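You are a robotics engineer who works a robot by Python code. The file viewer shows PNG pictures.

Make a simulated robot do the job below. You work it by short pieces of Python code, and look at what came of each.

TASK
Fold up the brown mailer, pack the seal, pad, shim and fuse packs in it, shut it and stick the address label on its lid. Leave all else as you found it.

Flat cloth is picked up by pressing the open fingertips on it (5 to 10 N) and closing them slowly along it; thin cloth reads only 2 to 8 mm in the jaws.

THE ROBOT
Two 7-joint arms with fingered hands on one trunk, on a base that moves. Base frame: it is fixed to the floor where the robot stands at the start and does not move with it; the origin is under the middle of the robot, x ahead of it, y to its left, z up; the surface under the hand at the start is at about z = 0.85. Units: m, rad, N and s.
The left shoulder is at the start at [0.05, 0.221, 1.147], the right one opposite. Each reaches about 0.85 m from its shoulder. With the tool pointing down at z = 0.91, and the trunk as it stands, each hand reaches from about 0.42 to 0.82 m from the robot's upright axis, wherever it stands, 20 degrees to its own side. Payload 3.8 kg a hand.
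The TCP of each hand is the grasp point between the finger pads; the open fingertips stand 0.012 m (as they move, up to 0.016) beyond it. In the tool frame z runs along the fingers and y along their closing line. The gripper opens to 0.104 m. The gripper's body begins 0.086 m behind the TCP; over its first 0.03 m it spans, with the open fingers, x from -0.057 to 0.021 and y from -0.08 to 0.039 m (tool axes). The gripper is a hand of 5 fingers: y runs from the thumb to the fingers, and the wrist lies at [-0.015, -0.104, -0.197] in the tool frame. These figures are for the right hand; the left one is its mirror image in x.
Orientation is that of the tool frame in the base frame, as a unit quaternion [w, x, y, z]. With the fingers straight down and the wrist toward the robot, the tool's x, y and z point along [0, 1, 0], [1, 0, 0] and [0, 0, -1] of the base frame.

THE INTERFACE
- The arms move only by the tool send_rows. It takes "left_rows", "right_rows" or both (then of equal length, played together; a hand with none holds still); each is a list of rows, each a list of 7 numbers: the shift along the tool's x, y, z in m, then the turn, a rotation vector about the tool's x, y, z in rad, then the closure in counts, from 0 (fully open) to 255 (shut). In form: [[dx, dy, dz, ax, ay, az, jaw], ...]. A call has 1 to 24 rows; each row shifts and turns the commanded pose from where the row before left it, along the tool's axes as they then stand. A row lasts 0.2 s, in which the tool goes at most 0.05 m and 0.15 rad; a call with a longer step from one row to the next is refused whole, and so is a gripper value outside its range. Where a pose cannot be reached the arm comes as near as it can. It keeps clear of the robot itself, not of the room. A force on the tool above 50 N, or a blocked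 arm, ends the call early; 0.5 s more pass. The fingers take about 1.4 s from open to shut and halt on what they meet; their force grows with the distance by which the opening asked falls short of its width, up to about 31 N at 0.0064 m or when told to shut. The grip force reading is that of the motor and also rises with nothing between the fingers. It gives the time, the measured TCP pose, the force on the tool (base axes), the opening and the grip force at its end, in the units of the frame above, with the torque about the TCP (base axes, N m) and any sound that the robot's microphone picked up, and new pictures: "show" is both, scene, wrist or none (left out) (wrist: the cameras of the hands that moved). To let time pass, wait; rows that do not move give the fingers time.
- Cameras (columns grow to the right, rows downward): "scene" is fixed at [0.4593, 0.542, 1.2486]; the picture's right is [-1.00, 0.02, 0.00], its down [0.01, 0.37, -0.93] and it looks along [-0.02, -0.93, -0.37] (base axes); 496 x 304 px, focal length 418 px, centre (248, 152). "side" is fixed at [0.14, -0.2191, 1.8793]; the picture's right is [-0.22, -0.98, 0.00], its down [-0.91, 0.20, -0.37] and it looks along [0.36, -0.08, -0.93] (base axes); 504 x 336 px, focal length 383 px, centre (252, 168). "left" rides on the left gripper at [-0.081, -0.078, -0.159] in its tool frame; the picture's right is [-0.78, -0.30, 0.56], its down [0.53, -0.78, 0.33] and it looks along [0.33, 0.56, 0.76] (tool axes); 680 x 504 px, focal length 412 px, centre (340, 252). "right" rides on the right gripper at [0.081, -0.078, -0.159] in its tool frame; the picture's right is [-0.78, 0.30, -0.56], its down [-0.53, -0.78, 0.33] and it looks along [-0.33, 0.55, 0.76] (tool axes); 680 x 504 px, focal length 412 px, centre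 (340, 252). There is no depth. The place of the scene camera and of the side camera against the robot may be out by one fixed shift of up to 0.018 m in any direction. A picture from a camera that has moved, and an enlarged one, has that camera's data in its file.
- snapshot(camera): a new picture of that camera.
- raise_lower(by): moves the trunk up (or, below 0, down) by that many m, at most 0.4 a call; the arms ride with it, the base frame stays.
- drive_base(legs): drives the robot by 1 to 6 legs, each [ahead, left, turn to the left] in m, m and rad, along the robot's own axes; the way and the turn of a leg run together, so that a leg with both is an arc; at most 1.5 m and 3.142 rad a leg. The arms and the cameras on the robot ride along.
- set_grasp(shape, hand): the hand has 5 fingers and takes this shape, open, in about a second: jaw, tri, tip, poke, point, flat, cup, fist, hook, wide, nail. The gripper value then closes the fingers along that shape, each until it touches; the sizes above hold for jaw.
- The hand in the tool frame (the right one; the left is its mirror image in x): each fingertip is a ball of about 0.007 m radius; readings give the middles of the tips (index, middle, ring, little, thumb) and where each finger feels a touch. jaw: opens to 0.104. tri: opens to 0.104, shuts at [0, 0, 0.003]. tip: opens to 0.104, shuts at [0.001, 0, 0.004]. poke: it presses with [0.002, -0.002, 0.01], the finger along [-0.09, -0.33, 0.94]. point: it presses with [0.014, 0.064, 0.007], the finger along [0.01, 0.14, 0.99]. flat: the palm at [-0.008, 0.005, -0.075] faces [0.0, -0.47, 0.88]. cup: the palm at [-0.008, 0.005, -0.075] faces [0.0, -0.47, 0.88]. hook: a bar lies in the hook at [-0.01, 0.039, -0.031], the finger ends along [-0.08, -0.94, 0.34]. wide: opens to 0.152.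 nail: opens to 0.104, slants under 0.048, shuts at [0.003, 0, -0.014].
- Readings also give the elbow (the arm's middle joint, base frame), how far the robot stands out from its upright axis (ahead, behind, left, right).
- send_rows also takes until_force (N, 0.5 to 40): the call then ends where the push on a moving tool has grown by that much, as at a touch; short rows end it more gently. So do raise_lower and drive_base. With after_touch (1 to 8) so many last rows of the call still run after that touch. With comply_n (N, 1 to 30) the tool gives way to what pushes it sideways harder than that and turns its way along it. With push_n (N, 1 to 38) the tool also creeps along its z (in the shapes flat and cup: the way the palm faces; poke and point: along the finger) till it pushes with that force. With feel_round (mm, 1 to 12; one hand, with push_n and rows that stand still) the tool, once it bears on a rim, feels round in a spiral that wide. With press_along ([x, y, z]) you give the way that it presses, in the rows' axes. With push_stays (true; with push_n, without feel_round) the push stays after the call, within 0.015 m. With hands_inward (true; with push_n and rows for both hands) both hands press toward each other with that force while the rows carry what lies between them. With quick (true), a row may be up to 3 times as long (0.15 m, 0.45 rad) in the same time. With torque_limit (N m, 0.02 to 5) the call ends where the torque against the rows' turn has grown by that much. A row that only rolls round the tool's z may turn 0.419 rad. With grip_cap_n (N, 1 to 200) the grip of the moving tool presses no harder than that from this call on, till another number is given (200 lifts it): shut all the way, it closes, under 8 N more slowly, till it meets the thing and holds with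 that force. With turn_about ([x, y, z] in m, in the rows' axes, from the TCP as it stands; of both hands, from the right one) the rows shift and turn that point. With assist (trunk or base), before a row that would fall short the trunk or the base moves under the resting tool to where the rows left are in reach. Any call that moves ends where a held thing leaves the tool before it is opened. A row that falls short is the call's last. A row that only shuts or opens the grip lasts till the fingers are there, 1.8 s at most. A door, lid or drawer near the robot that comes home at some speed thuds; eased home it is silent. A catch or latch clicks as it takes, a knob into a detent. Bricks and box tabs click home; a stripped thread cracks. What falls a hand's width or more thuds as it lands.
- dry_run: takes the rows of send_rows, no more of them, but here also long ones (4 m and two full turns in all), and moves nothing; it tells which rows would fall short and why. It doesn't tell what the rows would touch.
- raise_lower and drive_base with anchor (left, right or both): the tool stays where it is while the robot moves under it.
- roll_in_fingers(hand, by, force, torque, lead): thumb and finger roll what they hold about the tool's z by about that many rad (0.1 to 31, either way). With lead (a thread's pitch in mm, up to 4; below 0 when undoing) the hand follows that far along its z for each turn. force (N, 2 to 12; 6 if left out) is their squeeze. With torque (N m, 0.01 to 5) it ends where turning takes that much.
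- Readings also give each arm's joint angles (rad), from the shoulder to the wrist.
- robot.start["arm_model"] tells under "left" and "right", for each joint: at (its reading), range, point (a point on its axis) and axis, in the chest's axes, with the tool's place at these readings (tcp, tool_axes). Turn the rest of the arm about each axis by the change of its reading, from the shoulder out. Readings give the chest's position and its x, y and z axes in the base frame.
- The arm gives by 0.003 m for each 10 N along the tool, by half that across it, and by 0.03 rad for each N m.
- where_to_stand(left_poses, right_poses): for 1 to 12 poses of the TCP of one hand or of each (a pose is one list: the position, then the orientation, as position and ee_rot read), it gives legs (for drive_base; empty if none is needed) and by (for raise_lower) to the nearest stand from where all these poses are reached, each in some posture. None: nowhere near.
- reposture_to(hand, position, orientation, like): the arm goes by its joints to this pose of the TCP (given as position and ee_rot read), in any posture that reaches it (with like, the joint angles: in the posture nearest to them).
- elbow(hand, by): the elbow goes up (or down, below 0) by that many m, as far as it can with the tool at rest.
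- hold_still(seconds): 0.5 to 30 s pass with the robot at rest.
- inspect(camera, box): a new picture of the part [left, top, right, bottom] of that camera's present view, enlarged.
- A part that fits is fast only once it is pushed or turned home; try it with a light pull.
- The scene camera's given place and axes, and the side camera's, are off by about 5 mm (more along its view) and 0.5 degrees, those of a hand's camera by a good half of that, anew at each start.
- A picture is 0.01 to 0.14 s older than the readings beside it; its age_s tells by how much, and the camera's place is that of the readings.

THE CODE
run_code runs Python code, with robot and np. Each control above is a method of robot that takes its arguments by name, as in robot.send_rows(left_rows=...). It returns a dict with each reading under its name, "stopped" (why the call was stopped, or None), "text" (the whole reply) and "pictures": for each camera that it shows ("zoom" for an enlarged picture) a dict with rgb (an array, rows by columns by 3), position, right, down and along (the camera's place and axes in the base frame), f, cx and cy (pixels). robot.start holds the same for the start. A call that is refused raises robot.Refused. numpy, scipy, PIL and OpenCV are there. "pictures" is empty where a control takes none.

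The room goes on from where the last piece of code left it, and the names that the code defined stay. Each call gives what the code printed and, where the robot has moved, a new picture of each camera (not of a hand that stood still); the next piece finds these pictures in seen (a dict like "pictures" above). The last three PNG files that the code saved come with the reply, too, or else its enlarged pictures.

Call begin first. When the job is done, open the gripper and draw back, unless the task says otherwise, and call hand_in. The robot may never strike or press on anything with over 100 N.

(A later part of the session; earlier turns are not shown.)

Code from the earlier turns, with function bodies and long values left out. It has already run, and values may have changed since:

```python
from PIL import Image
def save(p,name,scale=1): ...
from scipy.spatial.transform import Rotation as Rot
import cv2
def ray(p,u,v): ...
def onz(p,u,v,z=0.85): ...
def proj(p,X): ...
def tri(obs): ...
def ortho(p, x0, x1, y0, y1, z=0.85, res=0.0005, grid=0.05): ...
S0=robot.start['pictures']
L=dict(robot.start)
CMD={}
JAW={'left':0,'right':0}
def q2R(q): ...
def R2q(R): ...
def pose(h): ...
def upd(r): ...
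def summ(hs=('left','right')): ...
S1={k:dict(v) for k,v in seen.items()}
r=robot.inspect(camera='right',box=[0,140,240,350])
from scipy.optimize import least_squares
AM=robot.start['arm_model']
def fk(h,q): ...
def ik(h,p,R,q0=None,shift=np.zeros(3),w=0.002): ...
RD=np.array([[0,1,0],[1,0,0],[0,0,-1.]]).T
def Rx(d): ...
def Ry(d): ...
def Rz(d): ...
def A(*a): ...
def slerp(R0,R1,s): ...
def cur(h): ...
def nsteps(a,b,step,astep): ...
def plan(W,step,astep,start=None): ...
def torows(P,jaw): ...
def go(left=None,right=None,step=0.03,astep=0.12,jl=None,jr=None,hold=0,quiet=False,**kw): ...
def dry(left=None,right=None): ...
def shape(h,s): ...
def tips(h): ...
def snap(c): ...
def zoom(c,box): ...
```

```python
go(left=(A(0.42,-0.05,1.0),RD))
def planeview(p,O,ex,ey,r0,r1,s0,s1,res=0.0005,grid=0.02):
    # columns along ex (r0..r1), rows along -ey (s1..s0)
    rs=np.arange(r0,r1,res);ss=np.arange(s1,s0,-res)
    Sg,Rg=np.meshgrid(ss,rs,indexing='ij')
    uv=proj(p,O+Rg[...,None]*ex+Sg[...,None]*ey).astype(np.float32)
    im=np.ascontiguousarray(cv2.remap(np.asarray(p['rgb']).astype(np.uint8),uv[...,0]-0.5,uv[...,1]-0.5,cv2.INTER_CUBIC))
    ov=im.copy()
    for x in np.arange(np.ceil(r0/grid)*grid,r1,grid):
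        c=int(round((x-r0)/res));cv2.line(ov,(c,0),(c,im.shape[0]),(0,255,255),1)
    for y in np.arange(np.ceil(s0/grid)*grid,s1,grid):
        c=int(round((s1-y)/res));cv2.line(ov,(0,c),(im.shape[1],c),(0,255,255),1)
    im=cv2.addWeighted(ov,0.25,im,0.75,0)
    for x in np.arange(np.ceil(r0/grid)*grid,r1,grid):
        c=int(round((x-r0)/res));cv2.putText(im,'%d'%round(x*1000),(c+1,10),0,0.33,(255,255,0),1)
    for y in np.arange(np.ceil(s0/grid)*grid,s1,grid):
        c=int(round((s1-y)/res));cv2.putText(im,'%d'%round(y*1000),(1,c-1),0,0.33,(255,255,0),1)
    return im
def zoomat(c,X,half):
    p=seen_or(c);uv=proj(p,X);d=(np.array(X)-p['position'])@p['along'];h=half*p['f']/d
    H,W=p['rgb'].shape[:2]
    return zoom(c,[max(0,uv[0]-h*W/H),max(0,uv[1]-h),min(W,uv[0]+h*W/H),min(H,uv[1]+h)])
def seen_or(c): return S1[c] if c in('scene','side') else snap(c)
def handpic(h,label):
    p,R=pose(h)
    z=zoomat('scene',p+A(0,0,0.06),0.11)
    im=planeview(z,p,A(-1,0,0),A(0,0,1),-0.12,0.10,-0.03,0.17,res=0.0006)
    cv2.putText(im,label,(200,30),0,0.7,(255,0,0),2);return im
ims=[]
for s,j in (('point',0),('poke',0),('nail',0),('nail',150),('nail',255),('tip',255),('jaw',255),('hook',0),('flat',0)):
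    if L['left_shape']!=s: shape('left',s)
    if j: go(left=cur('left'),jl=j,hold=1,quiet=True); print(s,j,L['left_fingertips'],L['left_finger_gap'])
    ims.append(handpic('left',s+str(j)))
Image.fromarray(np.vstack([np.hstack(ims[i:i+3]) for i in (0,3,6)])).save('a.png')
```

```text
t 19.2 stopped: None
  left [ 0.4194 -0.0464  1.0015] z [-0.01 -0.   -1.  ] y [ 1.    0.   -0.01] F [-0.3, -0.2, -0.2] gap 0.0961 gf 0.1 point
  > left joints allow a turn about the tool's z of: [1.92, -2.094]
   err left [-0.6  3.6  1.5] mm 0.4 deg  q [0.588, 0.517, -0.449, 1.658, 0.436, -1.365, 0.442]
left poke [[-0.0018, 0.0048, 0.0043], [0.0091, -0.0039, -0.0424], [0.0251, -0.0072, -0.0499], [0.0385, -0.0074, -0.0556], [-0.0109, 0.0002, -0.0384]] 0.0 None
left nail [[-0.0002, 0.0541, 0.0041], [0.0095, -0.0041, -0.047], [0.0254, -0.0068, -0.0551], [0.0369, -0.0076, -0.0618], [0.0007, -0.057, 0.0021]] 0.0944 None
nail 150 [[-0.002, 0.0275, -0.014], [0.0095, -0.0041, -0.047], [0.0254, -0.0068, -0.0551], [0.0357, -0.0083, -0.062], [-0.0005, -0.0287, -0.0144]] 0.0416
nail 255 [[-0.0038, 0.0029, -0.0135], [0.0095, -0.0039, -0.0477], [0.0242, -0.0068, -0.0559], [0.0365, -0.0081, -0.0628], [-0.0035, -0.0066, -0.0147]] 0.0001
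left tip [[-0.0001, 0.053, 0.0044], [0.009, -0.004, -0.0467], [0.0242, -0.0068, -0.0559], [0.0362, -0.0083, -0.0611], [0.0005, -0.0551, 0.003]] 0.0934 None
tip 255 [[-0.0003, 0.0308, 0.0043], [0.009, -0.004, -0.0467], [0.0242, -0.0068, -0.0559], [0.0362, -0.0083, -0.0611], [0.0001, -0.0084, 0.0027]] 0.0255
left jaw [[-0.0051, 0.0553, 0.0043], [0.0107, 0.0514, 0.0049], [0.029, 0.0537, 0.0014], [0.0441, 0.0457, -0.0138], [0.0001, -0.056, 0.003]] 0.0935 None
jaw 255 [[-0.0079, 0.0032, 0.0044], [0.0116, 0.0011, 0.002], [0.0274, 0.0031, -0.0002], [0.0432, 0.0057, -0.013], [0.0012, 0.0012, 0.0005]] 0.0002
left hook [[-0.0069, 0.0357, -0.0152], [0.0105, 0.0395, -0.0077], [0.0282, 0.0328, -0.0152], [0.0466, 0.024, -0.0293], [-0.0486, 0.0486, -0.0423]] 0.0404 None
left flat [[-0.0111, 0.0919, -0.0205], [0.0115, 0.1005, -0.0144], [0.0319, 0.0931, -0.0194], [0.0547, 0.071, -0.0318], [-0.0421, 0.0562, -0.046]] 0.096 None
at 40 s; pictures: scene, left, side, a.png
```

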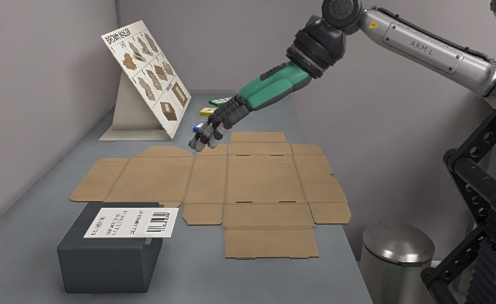

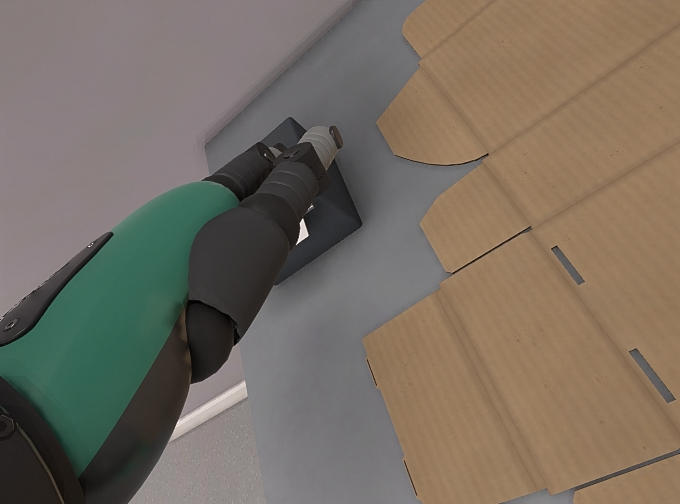

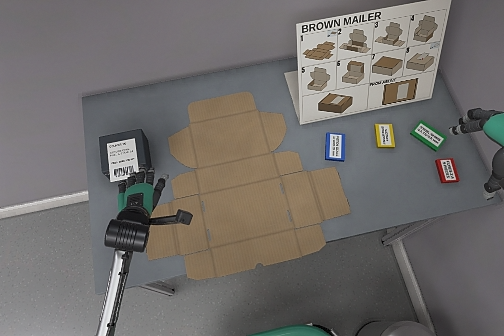

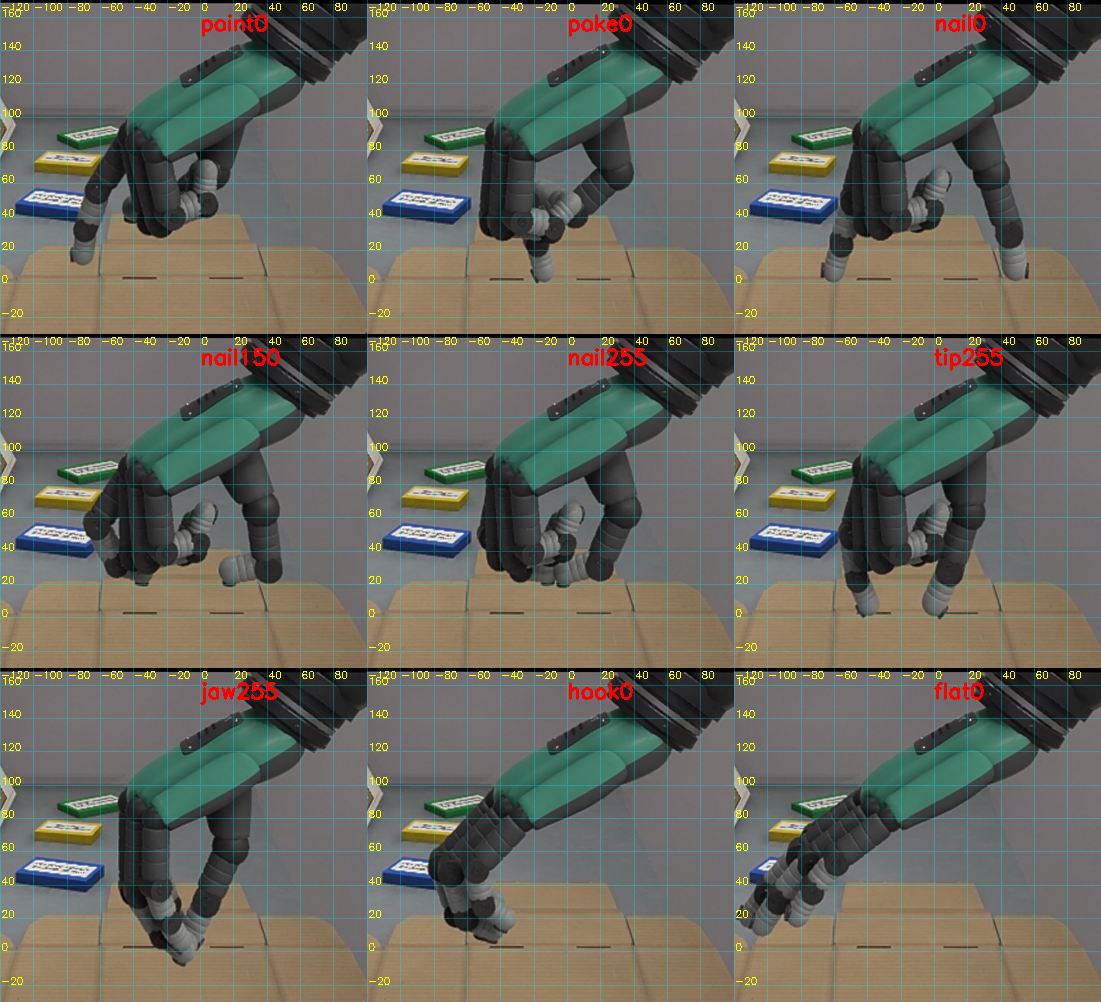

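```python
shape('left','point'); shape('right','point')
CAL=[]
def cal(h):
    p=snap(h);p['hand']=h;p['pose']=pose(h);CAL.append(p);return p
go(left=(A(0.45,-0.08,1.10),RD),right=(A(0.42,-0.50,1.12),RD),hold=1)
cal('left');cal('right')
go(left=(A(0.42,-0.10,1.12),Rz(-35)@RD@Rx(15)),right=(A(0.42,-0.46,1.12),Rz(35)@RD@Rx(15)),hold=1)
cal('left');cal('right')
go(left=(A(0.36,-0.08,1.05),Rz(10)@RD@Rx(10)),right=(A(0.36,-0.46,1.05),Rz(-10)@RD@Rx(10)),hold=1)
cal('left');cal('right')
for i,n in enumerate('abc'):
    Image.fromarray(np.hstack([ortho(CAL[2*i+j],0.22,0.82,-0.6,0.06,res=0.001) for j in (0,1)])).save(n+'.png')
```

```text
left point [[-0.0142, 0.0674, -0.0025], [0.0105, -0.0067, -0.0521], [0.0244, -0.0094, -0.0591], [0.0385, -0.0107, -0.0602], [-0.0179, 0.034, -0.0269]] 0.0001 None
right point [[0.0136, 0.0643, -0.001], [-0.0096, -0.0073, -0.0553], [-0.0251, -0.0107, -0.0562], [-0.038, -0.0102, -0.0616], [0.0192, 0.0337, -0.0266]] 0.0001 None
t 45.4 stopped: None
  left [ 0.4471 -0.0789  1.1029] z [ 0.  0. -1.] y [ 1. -0. -0.] F [-0.5, -0.1, -0.6] gap 0.0001 gf 0.1 point
  right [ 0.4181 -0.5023  1.1186] z [ 0.  0. -1.] y [1. 0. 0.] F [-0.5, -0.3, 0.5] gap 0.0001 gf 0.0 point
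  > left joints allow a turn about the tool's z of: [1.745, -1.047]
  > right joints allow a turn about the tool's z of: [2.269, -1.92]
   err left [-2.9  1.1  2.9] mm 0.3 deg  q [0.859, 0.419, -0.485, 1.576, 0.464, -1.56, 0.436]
   err right [-1.9 -2.3 -1.4] mm 0.2 deg  q [0.906, 0.756, -0.621, 1.728, 0.747, -1.491, 0.562]
t 47.3 stopped: None
  left [ 0.4198 -0.0997  1.1203] z [-0.21  0.15 -0.97] y [ 0.79 -0.55 -0.26] F [-0.1, 0.3, 0.4] gap 0.0001 gf 0.1 point
  right [ 0.4178 -0.4617  1.1185] z [-0.21 -0.15 -0.97] y [ 0.79  0.55 -0.26] F [0.0, 0.8, -0.4] gap 0.0001 gf 0.1 point
  > left joints allow a turn about the tool's z of: [0.873, -2.269]
  > right joints allow a turn about the tool's z of: [2.269, -1.047]
   err left [-0.2  0.3  0.3] mm 0.2 deg  q [1.058, 0.363, -0.527, 1.33, 0.822, -1.742, -0.141]
   err right [-2.2 -1.7 -1.5] mm 0.2 deg  q [1.127, 0.564, -0.712, 1.356, 1.052, -1.632, -0.103]
t 49.3 stopped: None
  left [ 0.3567 -0.0798  1.0519] z [-0.17 -0.03 -0.99] y [ 0.97  0.17 -0.17] F [-0.7, 0.4, -0.2] gap 0.0001 gf 0.0 point
  right [ 0.3596 -0.4597  1.0508] z [-0.17  0.03 -0.98] y [ 0.97 -0.17 -0.17] F [-0.7, -0.2, -0.3] gap 0.0001 gf 0.1 point
  > left joints allow a turn about the tool's z of: [2.443, -2.269]
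  > right joints allow a turn about the tool's z of: [2.269, -2.443]
   err left [-3.3  0.2  1.9] mm 0.1 deg  q [0.658, 0.478, -0.478, 1.831, 0.442, -1.782, 0.684]
   err right [-0.4  0.3  0.8] mm 0.1 deg  q [0.796, 0.705, -0.696, 1.834, 0.67, -1.658, 0.852]
at 49 s; pictures: scene, right, left, side, a.png, b.png, c.png
```

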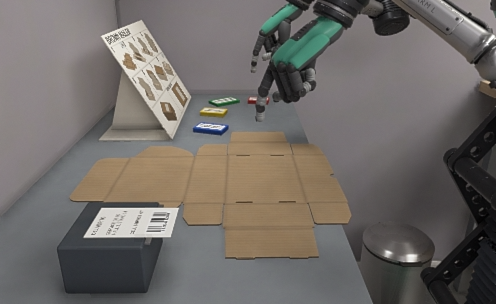

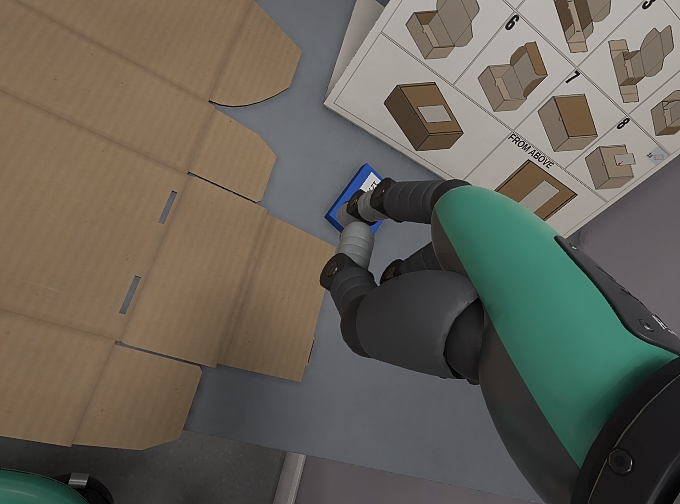

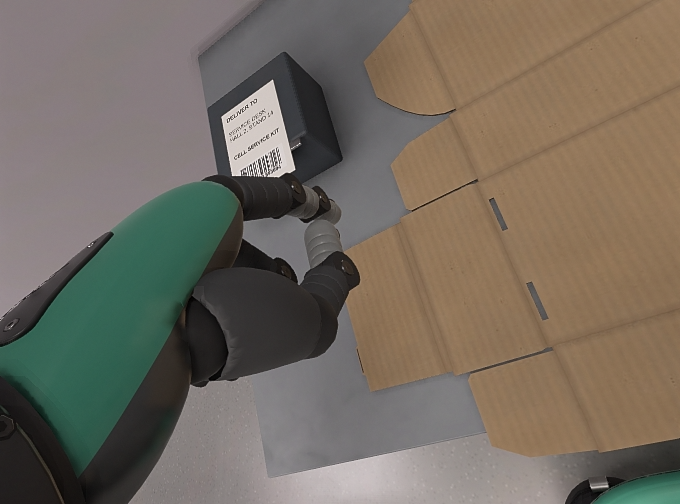

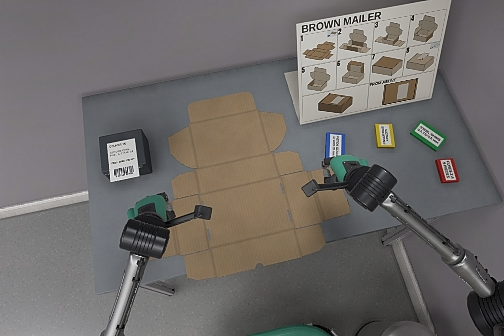

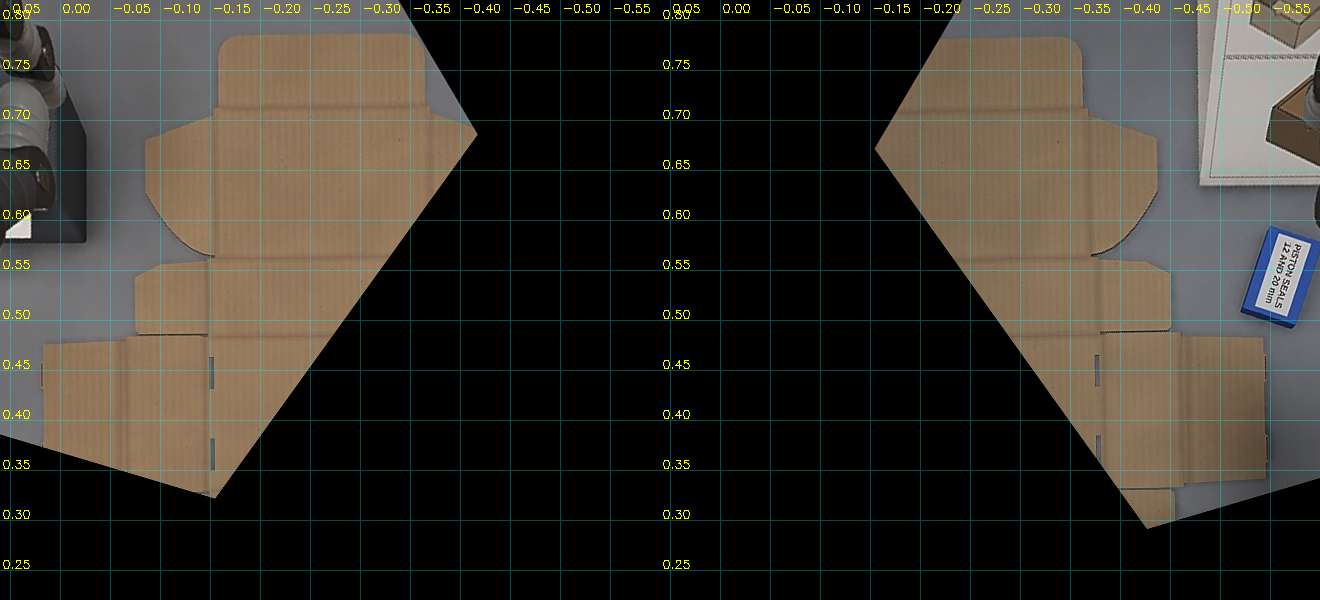

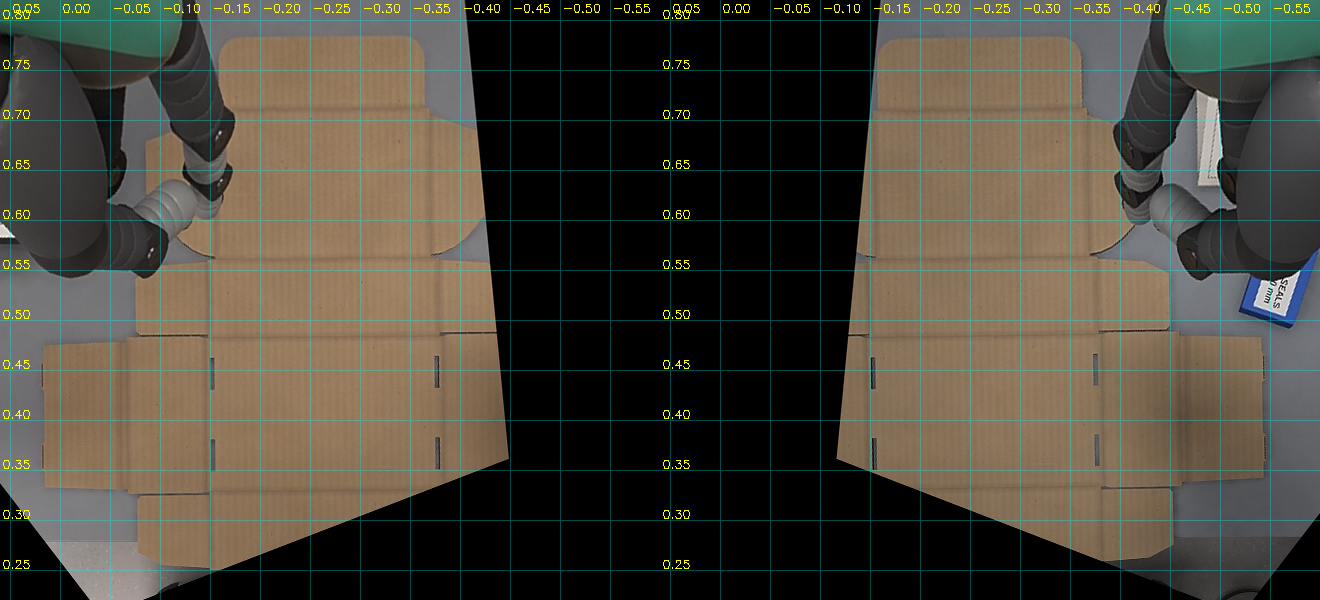

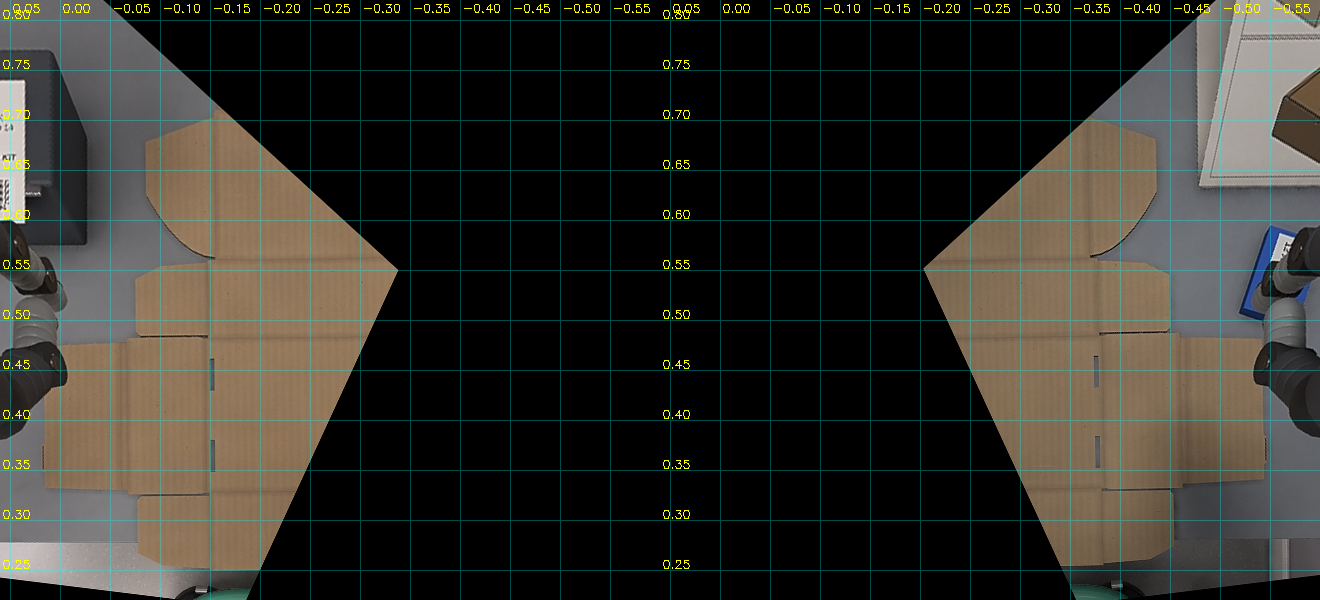

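```python
BO=A(0.4075,-0.2643,0.85);BR=Rz(0.8)
im1=planeview(CAL[3],BO,-BR[:,1],BR[:,0],-0.02,0.30,-0.17,0.12,res=0.0003,grid=0.01)
im2=planeview(CAL[2],BO,-BR[:,1],BR[:,0],-0.14,0.19,0.12,0.39,res=0.0003,grid=0.01)
im3=planeview(CAL[4],BO,-BR[:,1],BR[:,0],-0.30,0.02,-0.17,0.12,res=0.0003,grid=0.01)
Image.fromarray(im1).save('a.png');Image.fromarray(im2).save('b.png');Image.fromarray(im3).save('c.png')
```

```text
at 49 s; pictures: a.png, b.png, c.png
```

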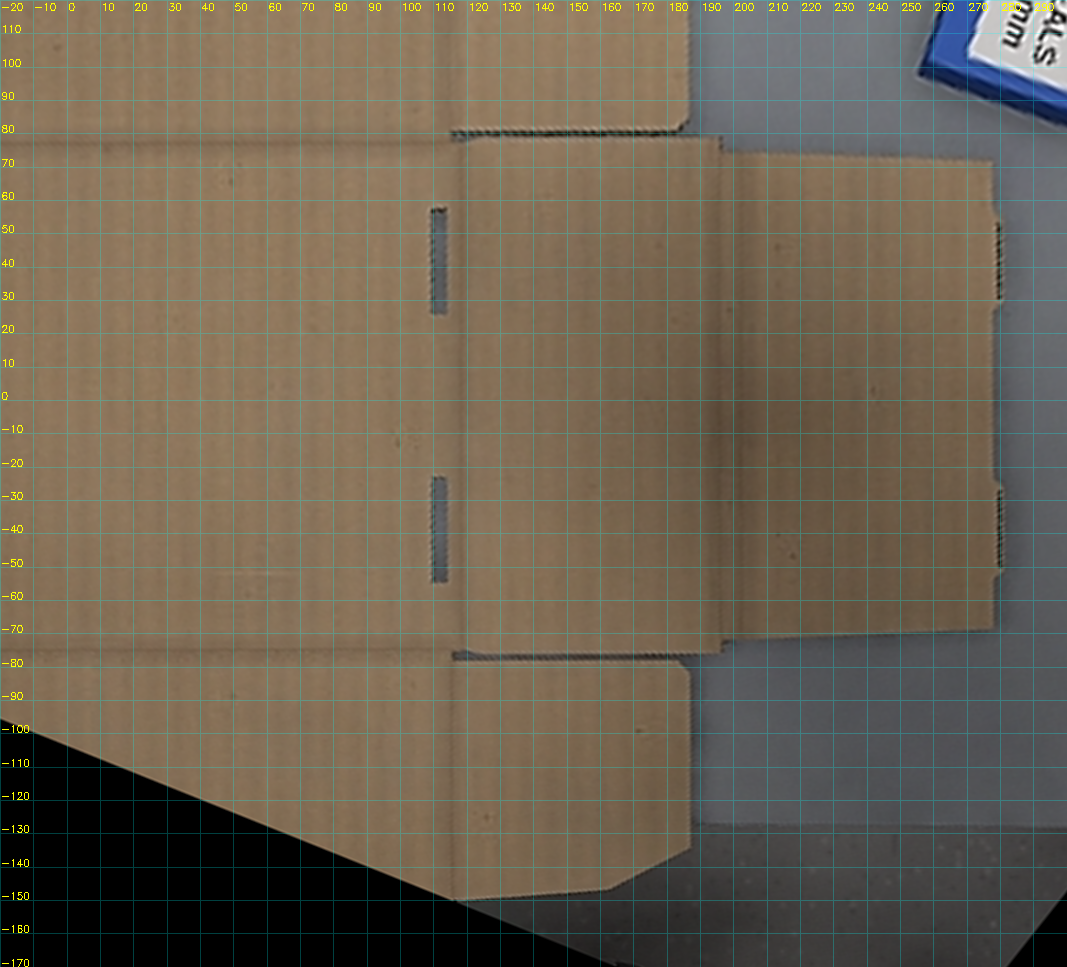

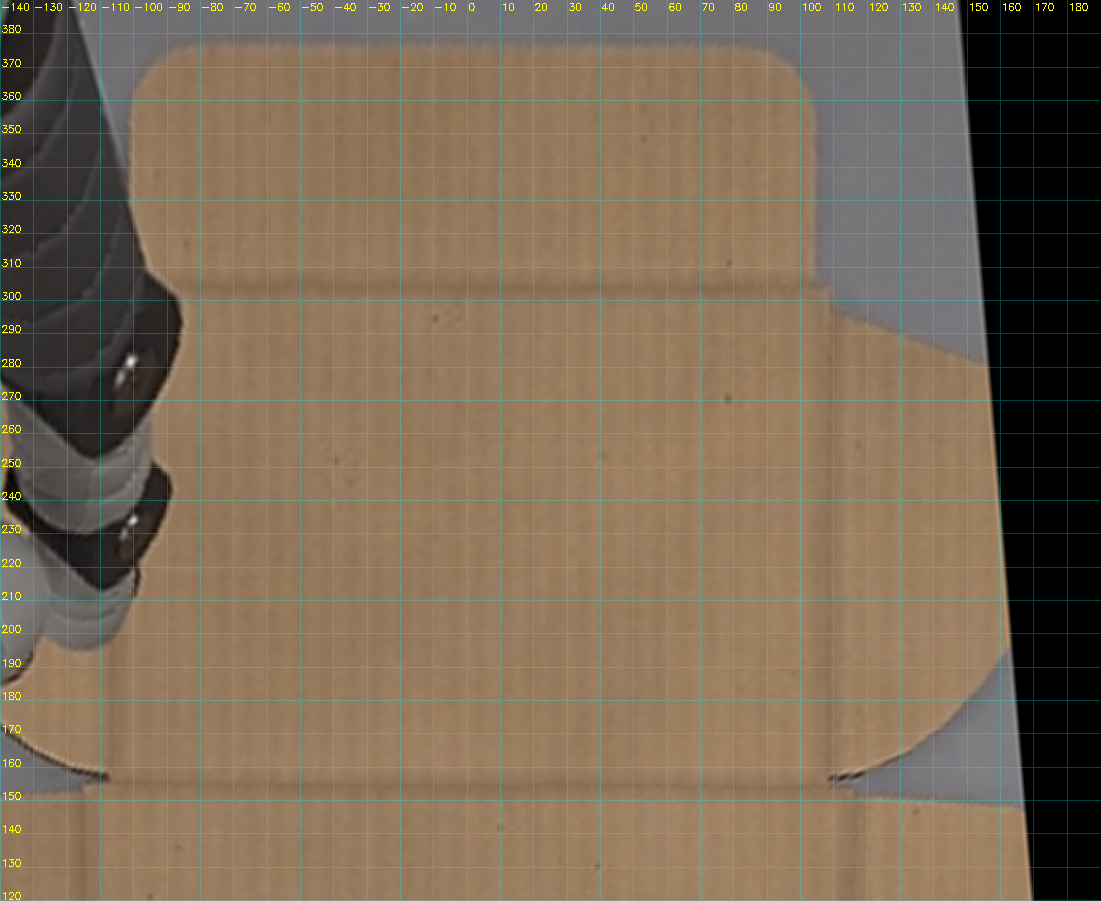

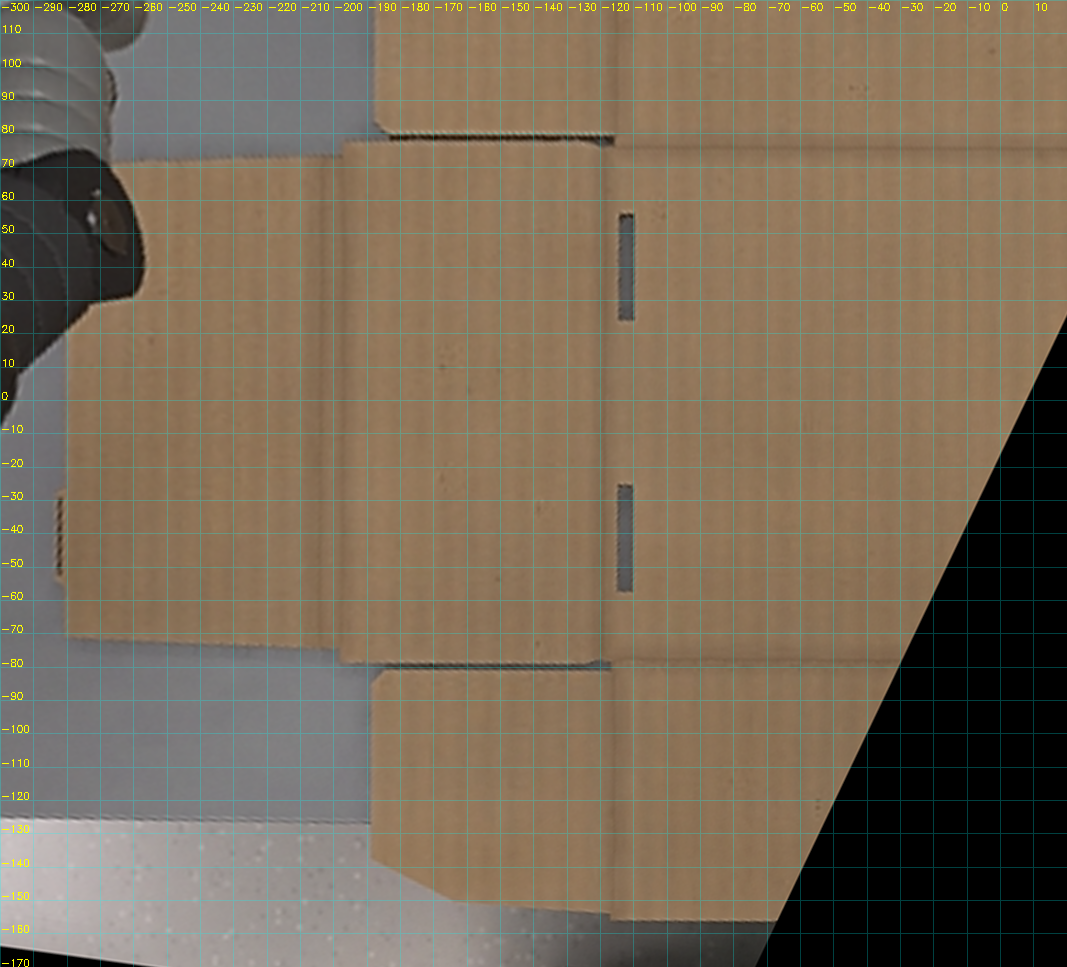

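```python
# model in mm, blank frame: u (=x), v (=y, left +)
def mir(P): return [(u,-v) for u,v in P]
ear=[(79.5,116),(79.5,183),(83,187),(135,187),(148,163),(152,116)]
dust=[(157,108),(159,119),(165,133),(176,146),(196,163),(217,175),(272,175),(297,108)]
outer=[(-77.5,119),(-77.5,197),(77.5,197),(77.5,119)]
rim=[(-73,197),(-73,203),(73,203),(73,197)]
inner=[(-73,203),(-70.5,279),(70.5,279),(73,203)]
PAN={ # name:(parent, hinge point, hinge axis, polygon)
'base':(None,None,None,[(-76.5,-119),(-76.5,119),(76.5,119),(76.5,-119)]),
'front':('base',(-76.5,0),(0,1),[(-76.5,-116),(-76.5,116),(-154,116),(-154,-116)]),
'back':('base',(76.5,0),(0,-1),[(76.5,-116),(76.5,116),(154,116),(154,-116)]),
'lid':('back',(154,0),(0,-1),[(154,-108),(154,108),(303,108),(303,-108)]),
'tuck':('lid',(303,0),(0,-1),[(303,-103),(303,103),(357,103),(371,97),(377,83),(377,-83),(371,-97),(357,-103)]),
'dustL':('lid',(0,108),(1,0),dust),'dustR':('lid',(0,-108),(-1,0),mir(dust)),
'earBL':('back',(0,116),(1,0),ear),'earBR':('back',(0,-116),(-1,0),mir(ear)),
'earFL':('front',(0,116),(1,0),[(-u,v) for u,v in ear]),'earFR':('front',(0,-116),(-1,0),[(-u,-v) for u,v in ear]),
'outL':('base',(0,119),(1,0),outer),'outR':('base',(0,-119),(-1,0),mir(outer)),
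'rimL':('outL',(0,197),(1,0),rim),'rimR':('outR',(0,-197),(-1,0),mir(rim)),
'inL':('rimL',(0,203),(1,0),inner),'inR':('rimR',(0,-203),(-1,0),mir(inner))}
ST={k:0. for k in PAN if k!='base'}; ST.update(x=0.4075,y=-0.2643,z=0.851,yaw=0.8,pitch=0.,roll=0.)
def frames(st):
    F={'base':(Rz(st['yaw'])@Ry(st['pitch'])@Rx(st['roll']),A(st['x'],st['y'],st['z']))}
    for k,(par,c,a,_) in PAN.items():
        if par is None: continue
        R,t=F[par];c3=A(c[0],c[1],0)/1000;Ri=Rot.from_rotvec(np.radians(st[k])*A(a[0],a[1],0)).as_matrix()
        F[k]=(R@Ri,t+R@(c3-Ri@c3))
    return F
def W3(k,u,v,w=0,st=None):
    R,t=frames(st or ST)[k];return R@A(u,v,w)/1000+t
def polys(st):
    F=frames(st);return {k:np.c_[np.array(PAN[k][3])/1000,np.zeros(len(PAN[k][3]))]@F[k][0].T+F[k][1] for k in PAN}
def overlay(p,st=None,scale=1,only=None):
    im=np.asarray(p['rgb']).astype(np.uint8)
    im=np.ascontiguousarray(cv2.resize(im,None,fx=scale,fy=scale,interpolation=cv2.INTER_CUBIC))
    for k,P in polys(st or ST).items():
        if only and k not in only: continue
        if ((P-p['position'])@p['along']).min()<0.01: continue
        cv2.polylines(im,[np.round((proj(p,P)*scale-0.5)*16).astype(np.int32)],True,(0,255,255),1,cv2.LINE_AA,4)
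    return im
def brown(p):
    im=np.asarray(p['rgb']).astype(np.float32);return (im[...,0]-im[...,2])
from scipy.ndimage import map_coordinates,gaussian_filter
def outer_samples():
    out=[]
    PL=polys(ST)
    E={'front':[2],'tuck':[1,4,7],'inL':[0,1,2],'inR':[0,1,2],'dustL':[5,6],'dustR':[5,6]}
    for k in('earBL','earBR','earFL','earFR'):E[k]=[2,3,4]
    for k,es in E.items():
        P=PL[k];c=P.mean(0)
        for e in es:
            a,b=P[e],P[(e+1)%len(P)];n=np.cross(b-a,[0,0,1]);n/=np.linalg.norm(n)
            if n@(a-c)<0:n=-n
            for s in np.linspace(0.12,0.88,max(2,int(np.linalg.norm(b-a)/0.012))): out.append((a+(b-a)*s,n,(b-a)/np.linalg.norm(b-a)))
    return out
def corr(p,c):
    q=dict(p);R=Rot.from_rotvec(c[3:]).as_matrix()
    q['position']=np.array(p['position'])+c[:3]
    for k in('right','down','along'):q[k]=R@np.array(p[k])
    return q
def fitcam(p,c0,rng=(6,3,2,2)):
    B=gaussian_filter(brown(p),0.7);c=np.array(c0,float);Sm=outer_samples()
    for r_ in rng:
        q=corr(p,c);obs=[]
        for X,n,t in Sm:
            uv=proj(q,X);tt=proj(q,X+t*1e-3)-uv;nn=A(-tt[1],tt[0]);nn/=np.linalg.norm(nn)
            if nn@(proj(q,X+n*1e-3)-uv)<0:nn=-nn
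            s=np.linspace(-r_-1,r_+1,41);pts=uv+s[:,None]*nn
            v=map_coordinates(B,[pts[:,1]-0.5,pts[:,0]-0.5],order=1)
            if v[0]-v[-1]<25 or v[0]<30: continue
            mid=(v[0]+v[-1])/2;i=np.argmax(v<mid);ss=s[i-1]+(s[i]-s[i-1])*(v[i-1]-mid)/(v[i-1]-v[i])
            obs.append((X,uv+ss*nn,nn))
        Xs=np.array([o[0] for o in obs]);U=np.array([o[1] for o in obs]);N=np.array([o[2] for o in obs])
        f=lambda c:np.r_[((proj(corr(p,c),Xs)-U)*N).sum(1),c[:3]/0.02*0.5,c[3:]/0.009*0.5]
        s=least_squares(f,c,loss='soft_l1',f_scale=0.4);c=s.x
    print(len(obs),np.abs(s.fun[:-6]).mean(),c);return c
CC={}
CC['scene']=fitcam(S1['scene'],[-0.008,0.005,-0.012,0,0,0])
pside=dict(S0['side']);CC['side']=fitcam(S1['side'],[-0.008,0.003,-0.012,0,0,0])
Image.fromarray(overlay(corr(S1['scene'],CC['scene']),scale=2)).save('a.png')
Image.fromarray(overlay(corr(S1['side'],CC['side']),scale=2)).save('b.png')
```

```text
129 0.17073251913775805 [-0.0158 -0.0093 -0.0095  0.0112  0.0011  0.0131]
126 0.19305941743766747 [-0.0115 -0.0101 -0.0077  0.0085 -0.0055  0.005 ]
at 49 s; pictures: a.png, b.png
```

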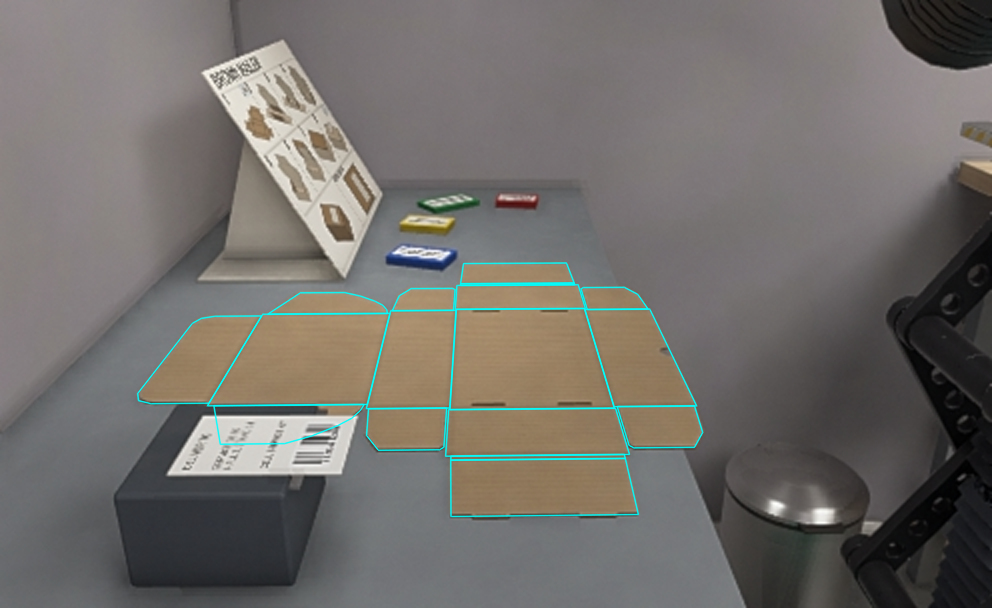

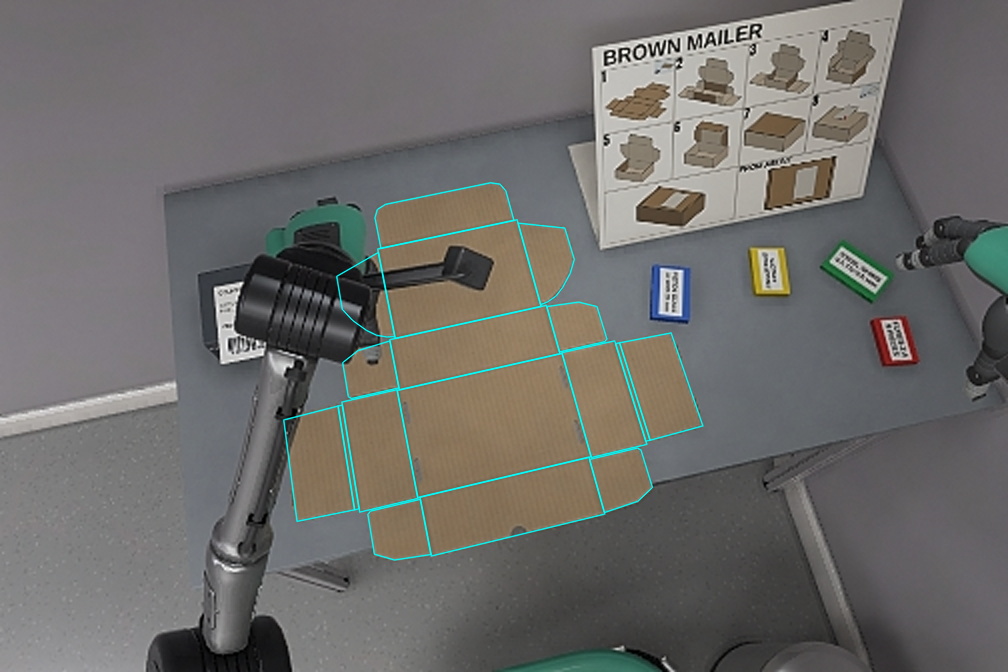

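```python
def fix(c,p): return corr(p,CC[c]) if c in CC else p
def view(c,box=None,X=None,half=0.15):
    if X is not None:
        p=fix(c,S1[c]) if c in CC else snap(c)
        uv=proj(p,X);d=(np.array(X)-p['position'])@p['along'];h=half*p['f']/d;H,W=p['rgb'].shape[:2]
        box=[max(0,uv[0]-h*W/H),max(0,uv[1]-h),min(W,uv[0]+h*W/H),min(H,uv[1]+h)]
    return fix(c,zoom(c,box) if box is not None else snap(c))
def out(im,n='a'): Image.fromarray(np.asarray(im).astype(np.uint8)).save(n+'.png')
def settle(h,n=2,tol=0.0008,**kw):
    # close the loop on the measured pose
    tgt=cur(h)
    for i in range(n):
        e=tgt[0]-pose(h)[0]
        if np.linalg.norm(e)<tol: break
        CMD[h]=pose(h); go(**{h:tgt},quiet=True,hold=1)
    CMD[h]=tgt
    return tgt[0]-pose(h)[0]
def meanF(s=0.6):
    upd(robot.hold_still(seconds=s));return np.array(L['left_contact_force']),np.array(L['right_contact_force'])
shape('left','jaw')
RHL=Rz(-60)@RD
go(left=(A(0.425,-0.245,0.93),RHL),right=(A(0.25,-0.50,1.05),RD),jl=110,hold=2)
print(tips('left'))
go(left=(A(0.425,-0.245,0.88),RHL),step=0.015,hold=1)
print(meanF())
go(left=(A(0.425,-0.245,0.845),RHL),step=0.003,until_force=3)
print(tips('left'),meanF())
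```

```text
left jaw [[-0.0061, 0.0587, 0.0035], [0.0119, 0.0496, 0.0042], [0.0269, 0.0503, 0.002], [0.0436, 0.045, -0.0134], [-0.0015, -0.0552, 0.0029]] 0.0937 None
t 53.1 stopped: None
  left [ 0.4222 -0.2435  0.932 ] z [-0.    0.01 -1.  ] y [ 0.5  -0.87 -0.01] F [-0.3, 0.6, -0.8] gap 0.0592 gf 0.1 jaw
  right [ 0.2477 -0.5001  1.0491] z [-0.  0. -1.] y [ 1.  0. -0.] F [0.2, 0.4, 0.4] gap 0.0001 gf 0.1 point
  > left_mean force: [0.12, -0.08, -0.42]
  > right_mean force: [-0.22, 0.1, 0.3]
  > left joints allow a turn about the tool's z of: [0.524, -2.269]
  > right joints allow a turn about the tool's z of: [1.92, -3.84]
   err left [-2.8  1.5  2. ] mm 0.4 deg  q [0.812, 0.199, -0.696, 1.126, 0.949, -1.141, -0.602]
   err right [-2.3 -0.1 -0.9] mm 0.1 deg  q [0.342, 1.262, -0.475, 2.388, 0.754, -1.304, 0.965]
[[ 0.4356 -0.2786  0.927 ]
 [ 0.4497 -0.2696  0.9281]
 [ 0.4632 -0.2623  0.9321]
 [ 0.4784 -0.2559  0.9431]
 [ 0.4033 -0.2113  0.9289]]
t 54.5 stopped: None
  left [ 0.4228 -0.2444  0.8788] z [ 0.  0. -1.] y [ 0.5  -0.86 -0.  ] F [1.1, 0.2, 0.4] gap 0.0592 gf 0.1 jaw
  > left joints allow a turn about the tool's z of: [0.349, -2.094]
   err left [-2.2  0.6 -1.2] mm 0.3 deg  q [0.787, 0.15, -0.702, 0.972, 0.958, -1.03, -0.707]
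(array([0.3, 0. , 0.2]), array([ 0.3, -0.8,  0.5]))
t 57.1 stopped: stopped in row 7 (left hand): the force on the tool changed by as much as was asked; the commanded pose now lies on the row's line, as far along as the tool got
  left [ 0.4252 -0.2444  0.8653] z [ 0.  0. -1.] y [ 0.5  -0.86 -0.  ] F [1.0, -0.2, 0.9] gap 0.0601 gf 0.1 jaw
  > left_touch: [[-0.0096, 0.0386, 0.0115], -, -, -, -]
  > left joints allow a turn about the tool's z of: [0.349, -2.094]
  > stopped in row 7 (left hand): the force on the tool changed by as much as was asked; the commanded pose now lies on the row's line, as far along as the tool got
   err left [ 0.2  0.6 20.3] mm 0.2 deg  q [0.787, 0.129, -0.7, 0.913, 0.965, -0.997, -0.747]
[[ 0.4387 -0.2794  0.8604]
 [ 0.4529 -0.271   0.8609]
 [ 0.4663 -0.263   0.8656]
 [ 0.4815 -0.2565  0.8766]
 [ 0.4066 -0.2119  0.8627]] (array([0.9, 0.2, 0.7]), array([ 0. ,  0.5, -0.7]))
at 58 s; pictures: scene, right, left, side
```

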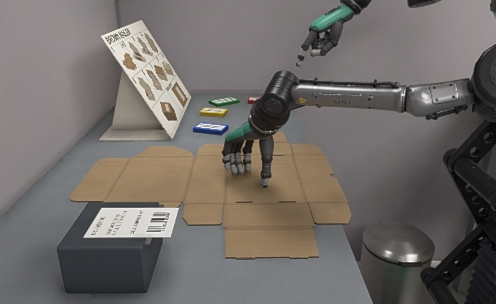

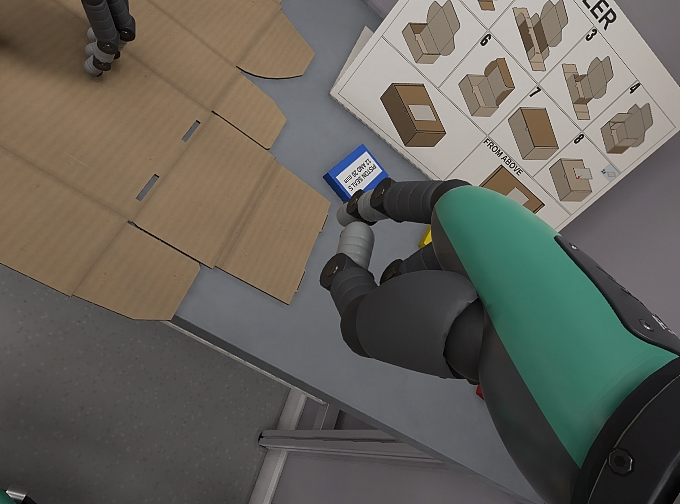

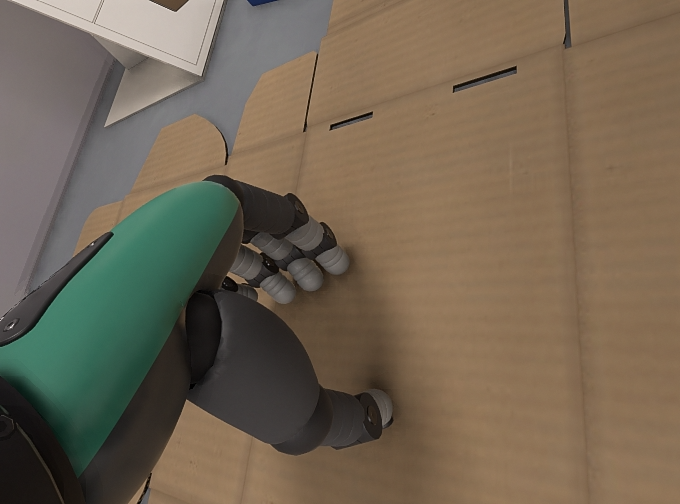

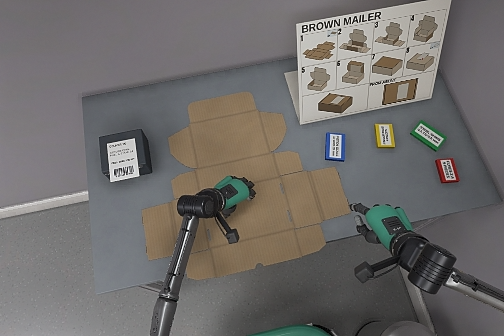

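```python
ST['z']=0.852
def press(h,n=8,rows=6,**kw):
    CMD.pop(h,None)
    r=upd(robot.send_rows(**{h+'_rows':[[0,0,0,0,0,0,JAW[h]]]*rows},push_n=n,push_stays=True,**kw));summ([h]);return r
press('left',8)
print(tips('left'))
shape('right','flat')
def at(h,X,R,i=0,tip=None):
    t=np.array(L[h+'_fingertips'][i] if tip is None else tip);return (np.array(X)-R@t,R)
RF=Rz(20)@RD@Rx(-30)
def fw(th,r,v=-35,off=8):
    st=dict(ST);st['front']=th;return W3('front',-76.5-r,v,-off,st)
print(fw(0,66))
dry(right=[at('right',A(0.22,-0.33,0.95),RF,1),at('right',A(0.22,-0.31,0.825),RF,1),at('right',fw(0,66)-A(0,0,0.015),RF,1),at('right',fw(45,62),RF,1),at('right',fw(90,60),RF,1),at('right',fw(125,60),RF,1)])
```

```text
t 59.4 stopped: None
  left [ 0.4247 -0.2452  0.8655] z [ 0.01 -0.   -1.  ] y [ 0.5  -0.87  0.  ] F [-0.2, 0.7, 8.5] gap 0.0599 gf 0.0 jaw
  > left_mean force: [-0.16, 0.11, 7.0]
  > left_still pressing with: 8
  > left_touch: [[-0.0086, 0.0386, 0.0116], [0.0076, 0.0364, 0.0113], -, -, [-0.0038, -0.0429, 0.0111]]
  > right_mean force: [0.08, -0.25, 0.04]
  > left joints allow a turn about the tool's z of: [0.349, -1.92]
[[ 0.4369 -0.2795  0.8615]
 [ 0.4524 -0.2702  0.8615]
 [ 0.4657 -0.2639  0.8661]
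 [ 0.4809 -0.2574  0.8772]
 [ 0.4061 -0.2126  0.8627]]
right flat [[0.0116, 0.0951, -0.0224], [-0.0114, 0.0993, -0.0117], [-0.0315, 0.0887, -0.0143], [-0.0568, 0.067, -0.0284], [0.0418, 0.0561, -0.0468]] 0.0001 None
[ 0.2655 -0.3013  0.844 ]
right hand would fall short: row 1, 2 (row 1: joint 4 at its end (1 is at the shoulder); short by 0.173 m and 0.454 rad; another posture of the arm reaches the last pose; with assist the robot looks for a place from which the rows are in reach)
right fingertips at the last pose, as now bent (base frame): [[0.34, -0.28, 0.912], [0.356, -0.299, 0.905], [0.354, -0.322, 0.902], [0.338, -0.354, 0.903], [0.286, -0.268, 0.914]]
at 60 s; pictures: scene, side
```

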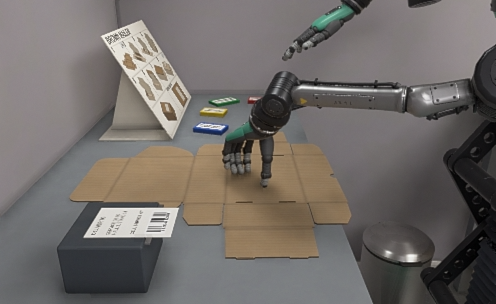

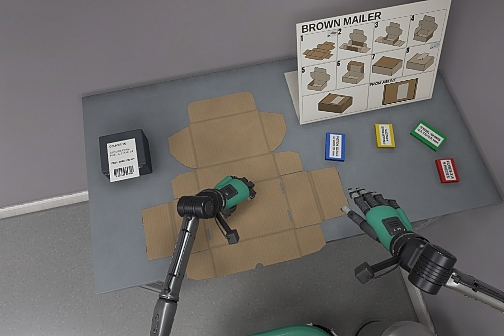

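```python
def dry(left=None,right=None):
    W={}
    if left is not None: W['left']=left if isinstance(left,list) else [left]
    if right is not None: W['right']=right if isinstance(right,list) else [right]
    P=plan(W,10,3.0)
    r=robot.dry_run(**{h+'_rows':torows(P[h],JAW[h]) for h in P})
    print(' | '.join(l for l in r['text'].split('\n') if 'fingertips' not in l));return r
for yaw in (20,35,50):
  RF=Rz(yaw)@RD@Rx(-30)
  Wp=[at('right',A(0.25,-0.45,0.93),Rz(yaw)@RD@Rx(-15),1),at('right',A(0.235,-0.36,0.86),RF,1),at('right',A(0.235,-0.32,0.825),RF,1),at('right',fw(0,66)-A(0,0,0.015),RF,1),at('right',fw(45,62),RF,1),at('right',fw(90,60),RF,1),at('right',fw(125,60),RF,1)]
  dry(right=Wp)
  q=None
  for w in Wp:
    q,e,ea=ik('right',*w,q0=q);print(q.round(2),round(e,3),round(ea,3),fk('right',q)[2][3].round(2),fk('right',q)[2][5].round(2))
```

```text
every row is in reach
[-0.72  1.05 -0.14  2.35 -0.09 -0.52  0.89] 0.0 0.0 [-0.21 -0.74  1.17] [ 0.02 -0.54  1.06]
[-0.67  0.28 -0.26  1.93 -0.49 -0.03  0.54] 0.0 0.0 [-0.29 -0.56  1.07] [-0.02 -0.46  0.92]
[-0.62  0.1  -0.28  1.76 -0.56  0.05  0.46] 0.0 0.0 [-0.28 -0.51  1.05] [-0.02 -0.42  0.88]
[-0.52  0.09 -0.32  1.72 -0.55 -0.02  0.46] 0.0 0.0 [-0.26 -0.5   1.04] [ 0.01 -0.4   0.89]
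[-0.5   0.21 -0.4   1.94 -0.45 -0.24  0.46] 0.0 0.0 [-0.25 -0.54  1.04] [ 0.03 -0.4   0.95]
[-0.36  0.26 -0.44  1.94 -0.35 -0.35  0.46] 0.0 0.0 [-0.21 -0.55  1.03] [ 0.07 -0.4   0.97]
[-0.23  0.26 -0.46  1.83 -0.3  -0.36  0.46] 0.0 0.0 [-0.18 -0.55  1.02] [ 0.11 -0.4   0.96]
every row is in reach
[-0.14  1.55 -0.76  2.23 -0.57 -0.24  1.64] 0.0 0.001 [-0.12 -0.78  1.27] [ 0.05 -0.59  1.06]
[-0.04  1.03 -1.05  1.88 -1.55 -0.41  2.22] 0.0 0.0 [-0.13 -0.72  1.13] [ 0.02 -0.52  0.92]
[-0.02  0.86 -1.09  1.74 -1.57 -0.41  2.17] 0.0 0.0 [-0.13 -0.69  1.09] [ 0.02 -0.48  0.88]
[ 0.05  0.79 -1.07  1.7  -1.44 -0.35  2.04] 0.0 0.0 [-0.11 -0.67  1.08] [ 0.05 -0.46  0.89]
[ 0.19  0.92 -1.17  1.92 -1.02 -0.42  1.74] 0.0 0.0 [-0.09 -0.7   1.11] [ 0.06 -0.46  0.95]
[ 0.35  0.92 -1.22  1.9  -0.81 -0.39  1.63] 0.0 0.0 [-0.06 -0.7   1.12] [ 0.11 -0.46  0.97]
[ 0.42  0.86 -1.23  1.78 -0.77 -0.33  1.63] 0.0 0.0 [-0.04 -0.69  1.11] [ 0.14 -0.46  0.96]
every row is in reach
[ 0.18  1.54 -0.98  2.06 -0.44  0.14  1.41] 0.0 0.001 [-0.11 -0.78  1.27] [ 0.1  -0.64  1.06]
[-0.26  0.92 -0.6   1.77 -0.43  0.28  0.91] 0.0 0.0 [-0.16 -0.71  1.11] [ 0.06 -0.57  0.92]
[-0.18  0.77 -0.68  1.65 -0.48  0.26  0.87] 0.0 0.0 [-0.16 -0.68  1.08] [ 0.06 -0.53  0.88]
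[-0.04  0.75 -0.79  1.6  -0.49  0.21  0.94] 0.0 0.0 [-0.13 -0.67  1.07] [ 0.1  -0.51  0.89]
[ 0.09  0.92 -0.91  1.8  -0.43  0.07  1.05] 0.0 0.0 [-0.1  -0.7   1.11] [ 0.11 -0.51  0.95]
[ 0.34  0.95 -1.08  1.77 -0.39  0.05  1.15] 0.0 0.0 [-0.06 -0.71  1.12] [ 0.15 -0.51  0.97]
[ 0.46  0.88 -1.15  1.63 -0.38  0.1   1.19] 0.0 0.0 [-0.03 -0.69  1.12] [ 0.19 -0.51  0.96]
at 60 s; pictures: scene, side
```

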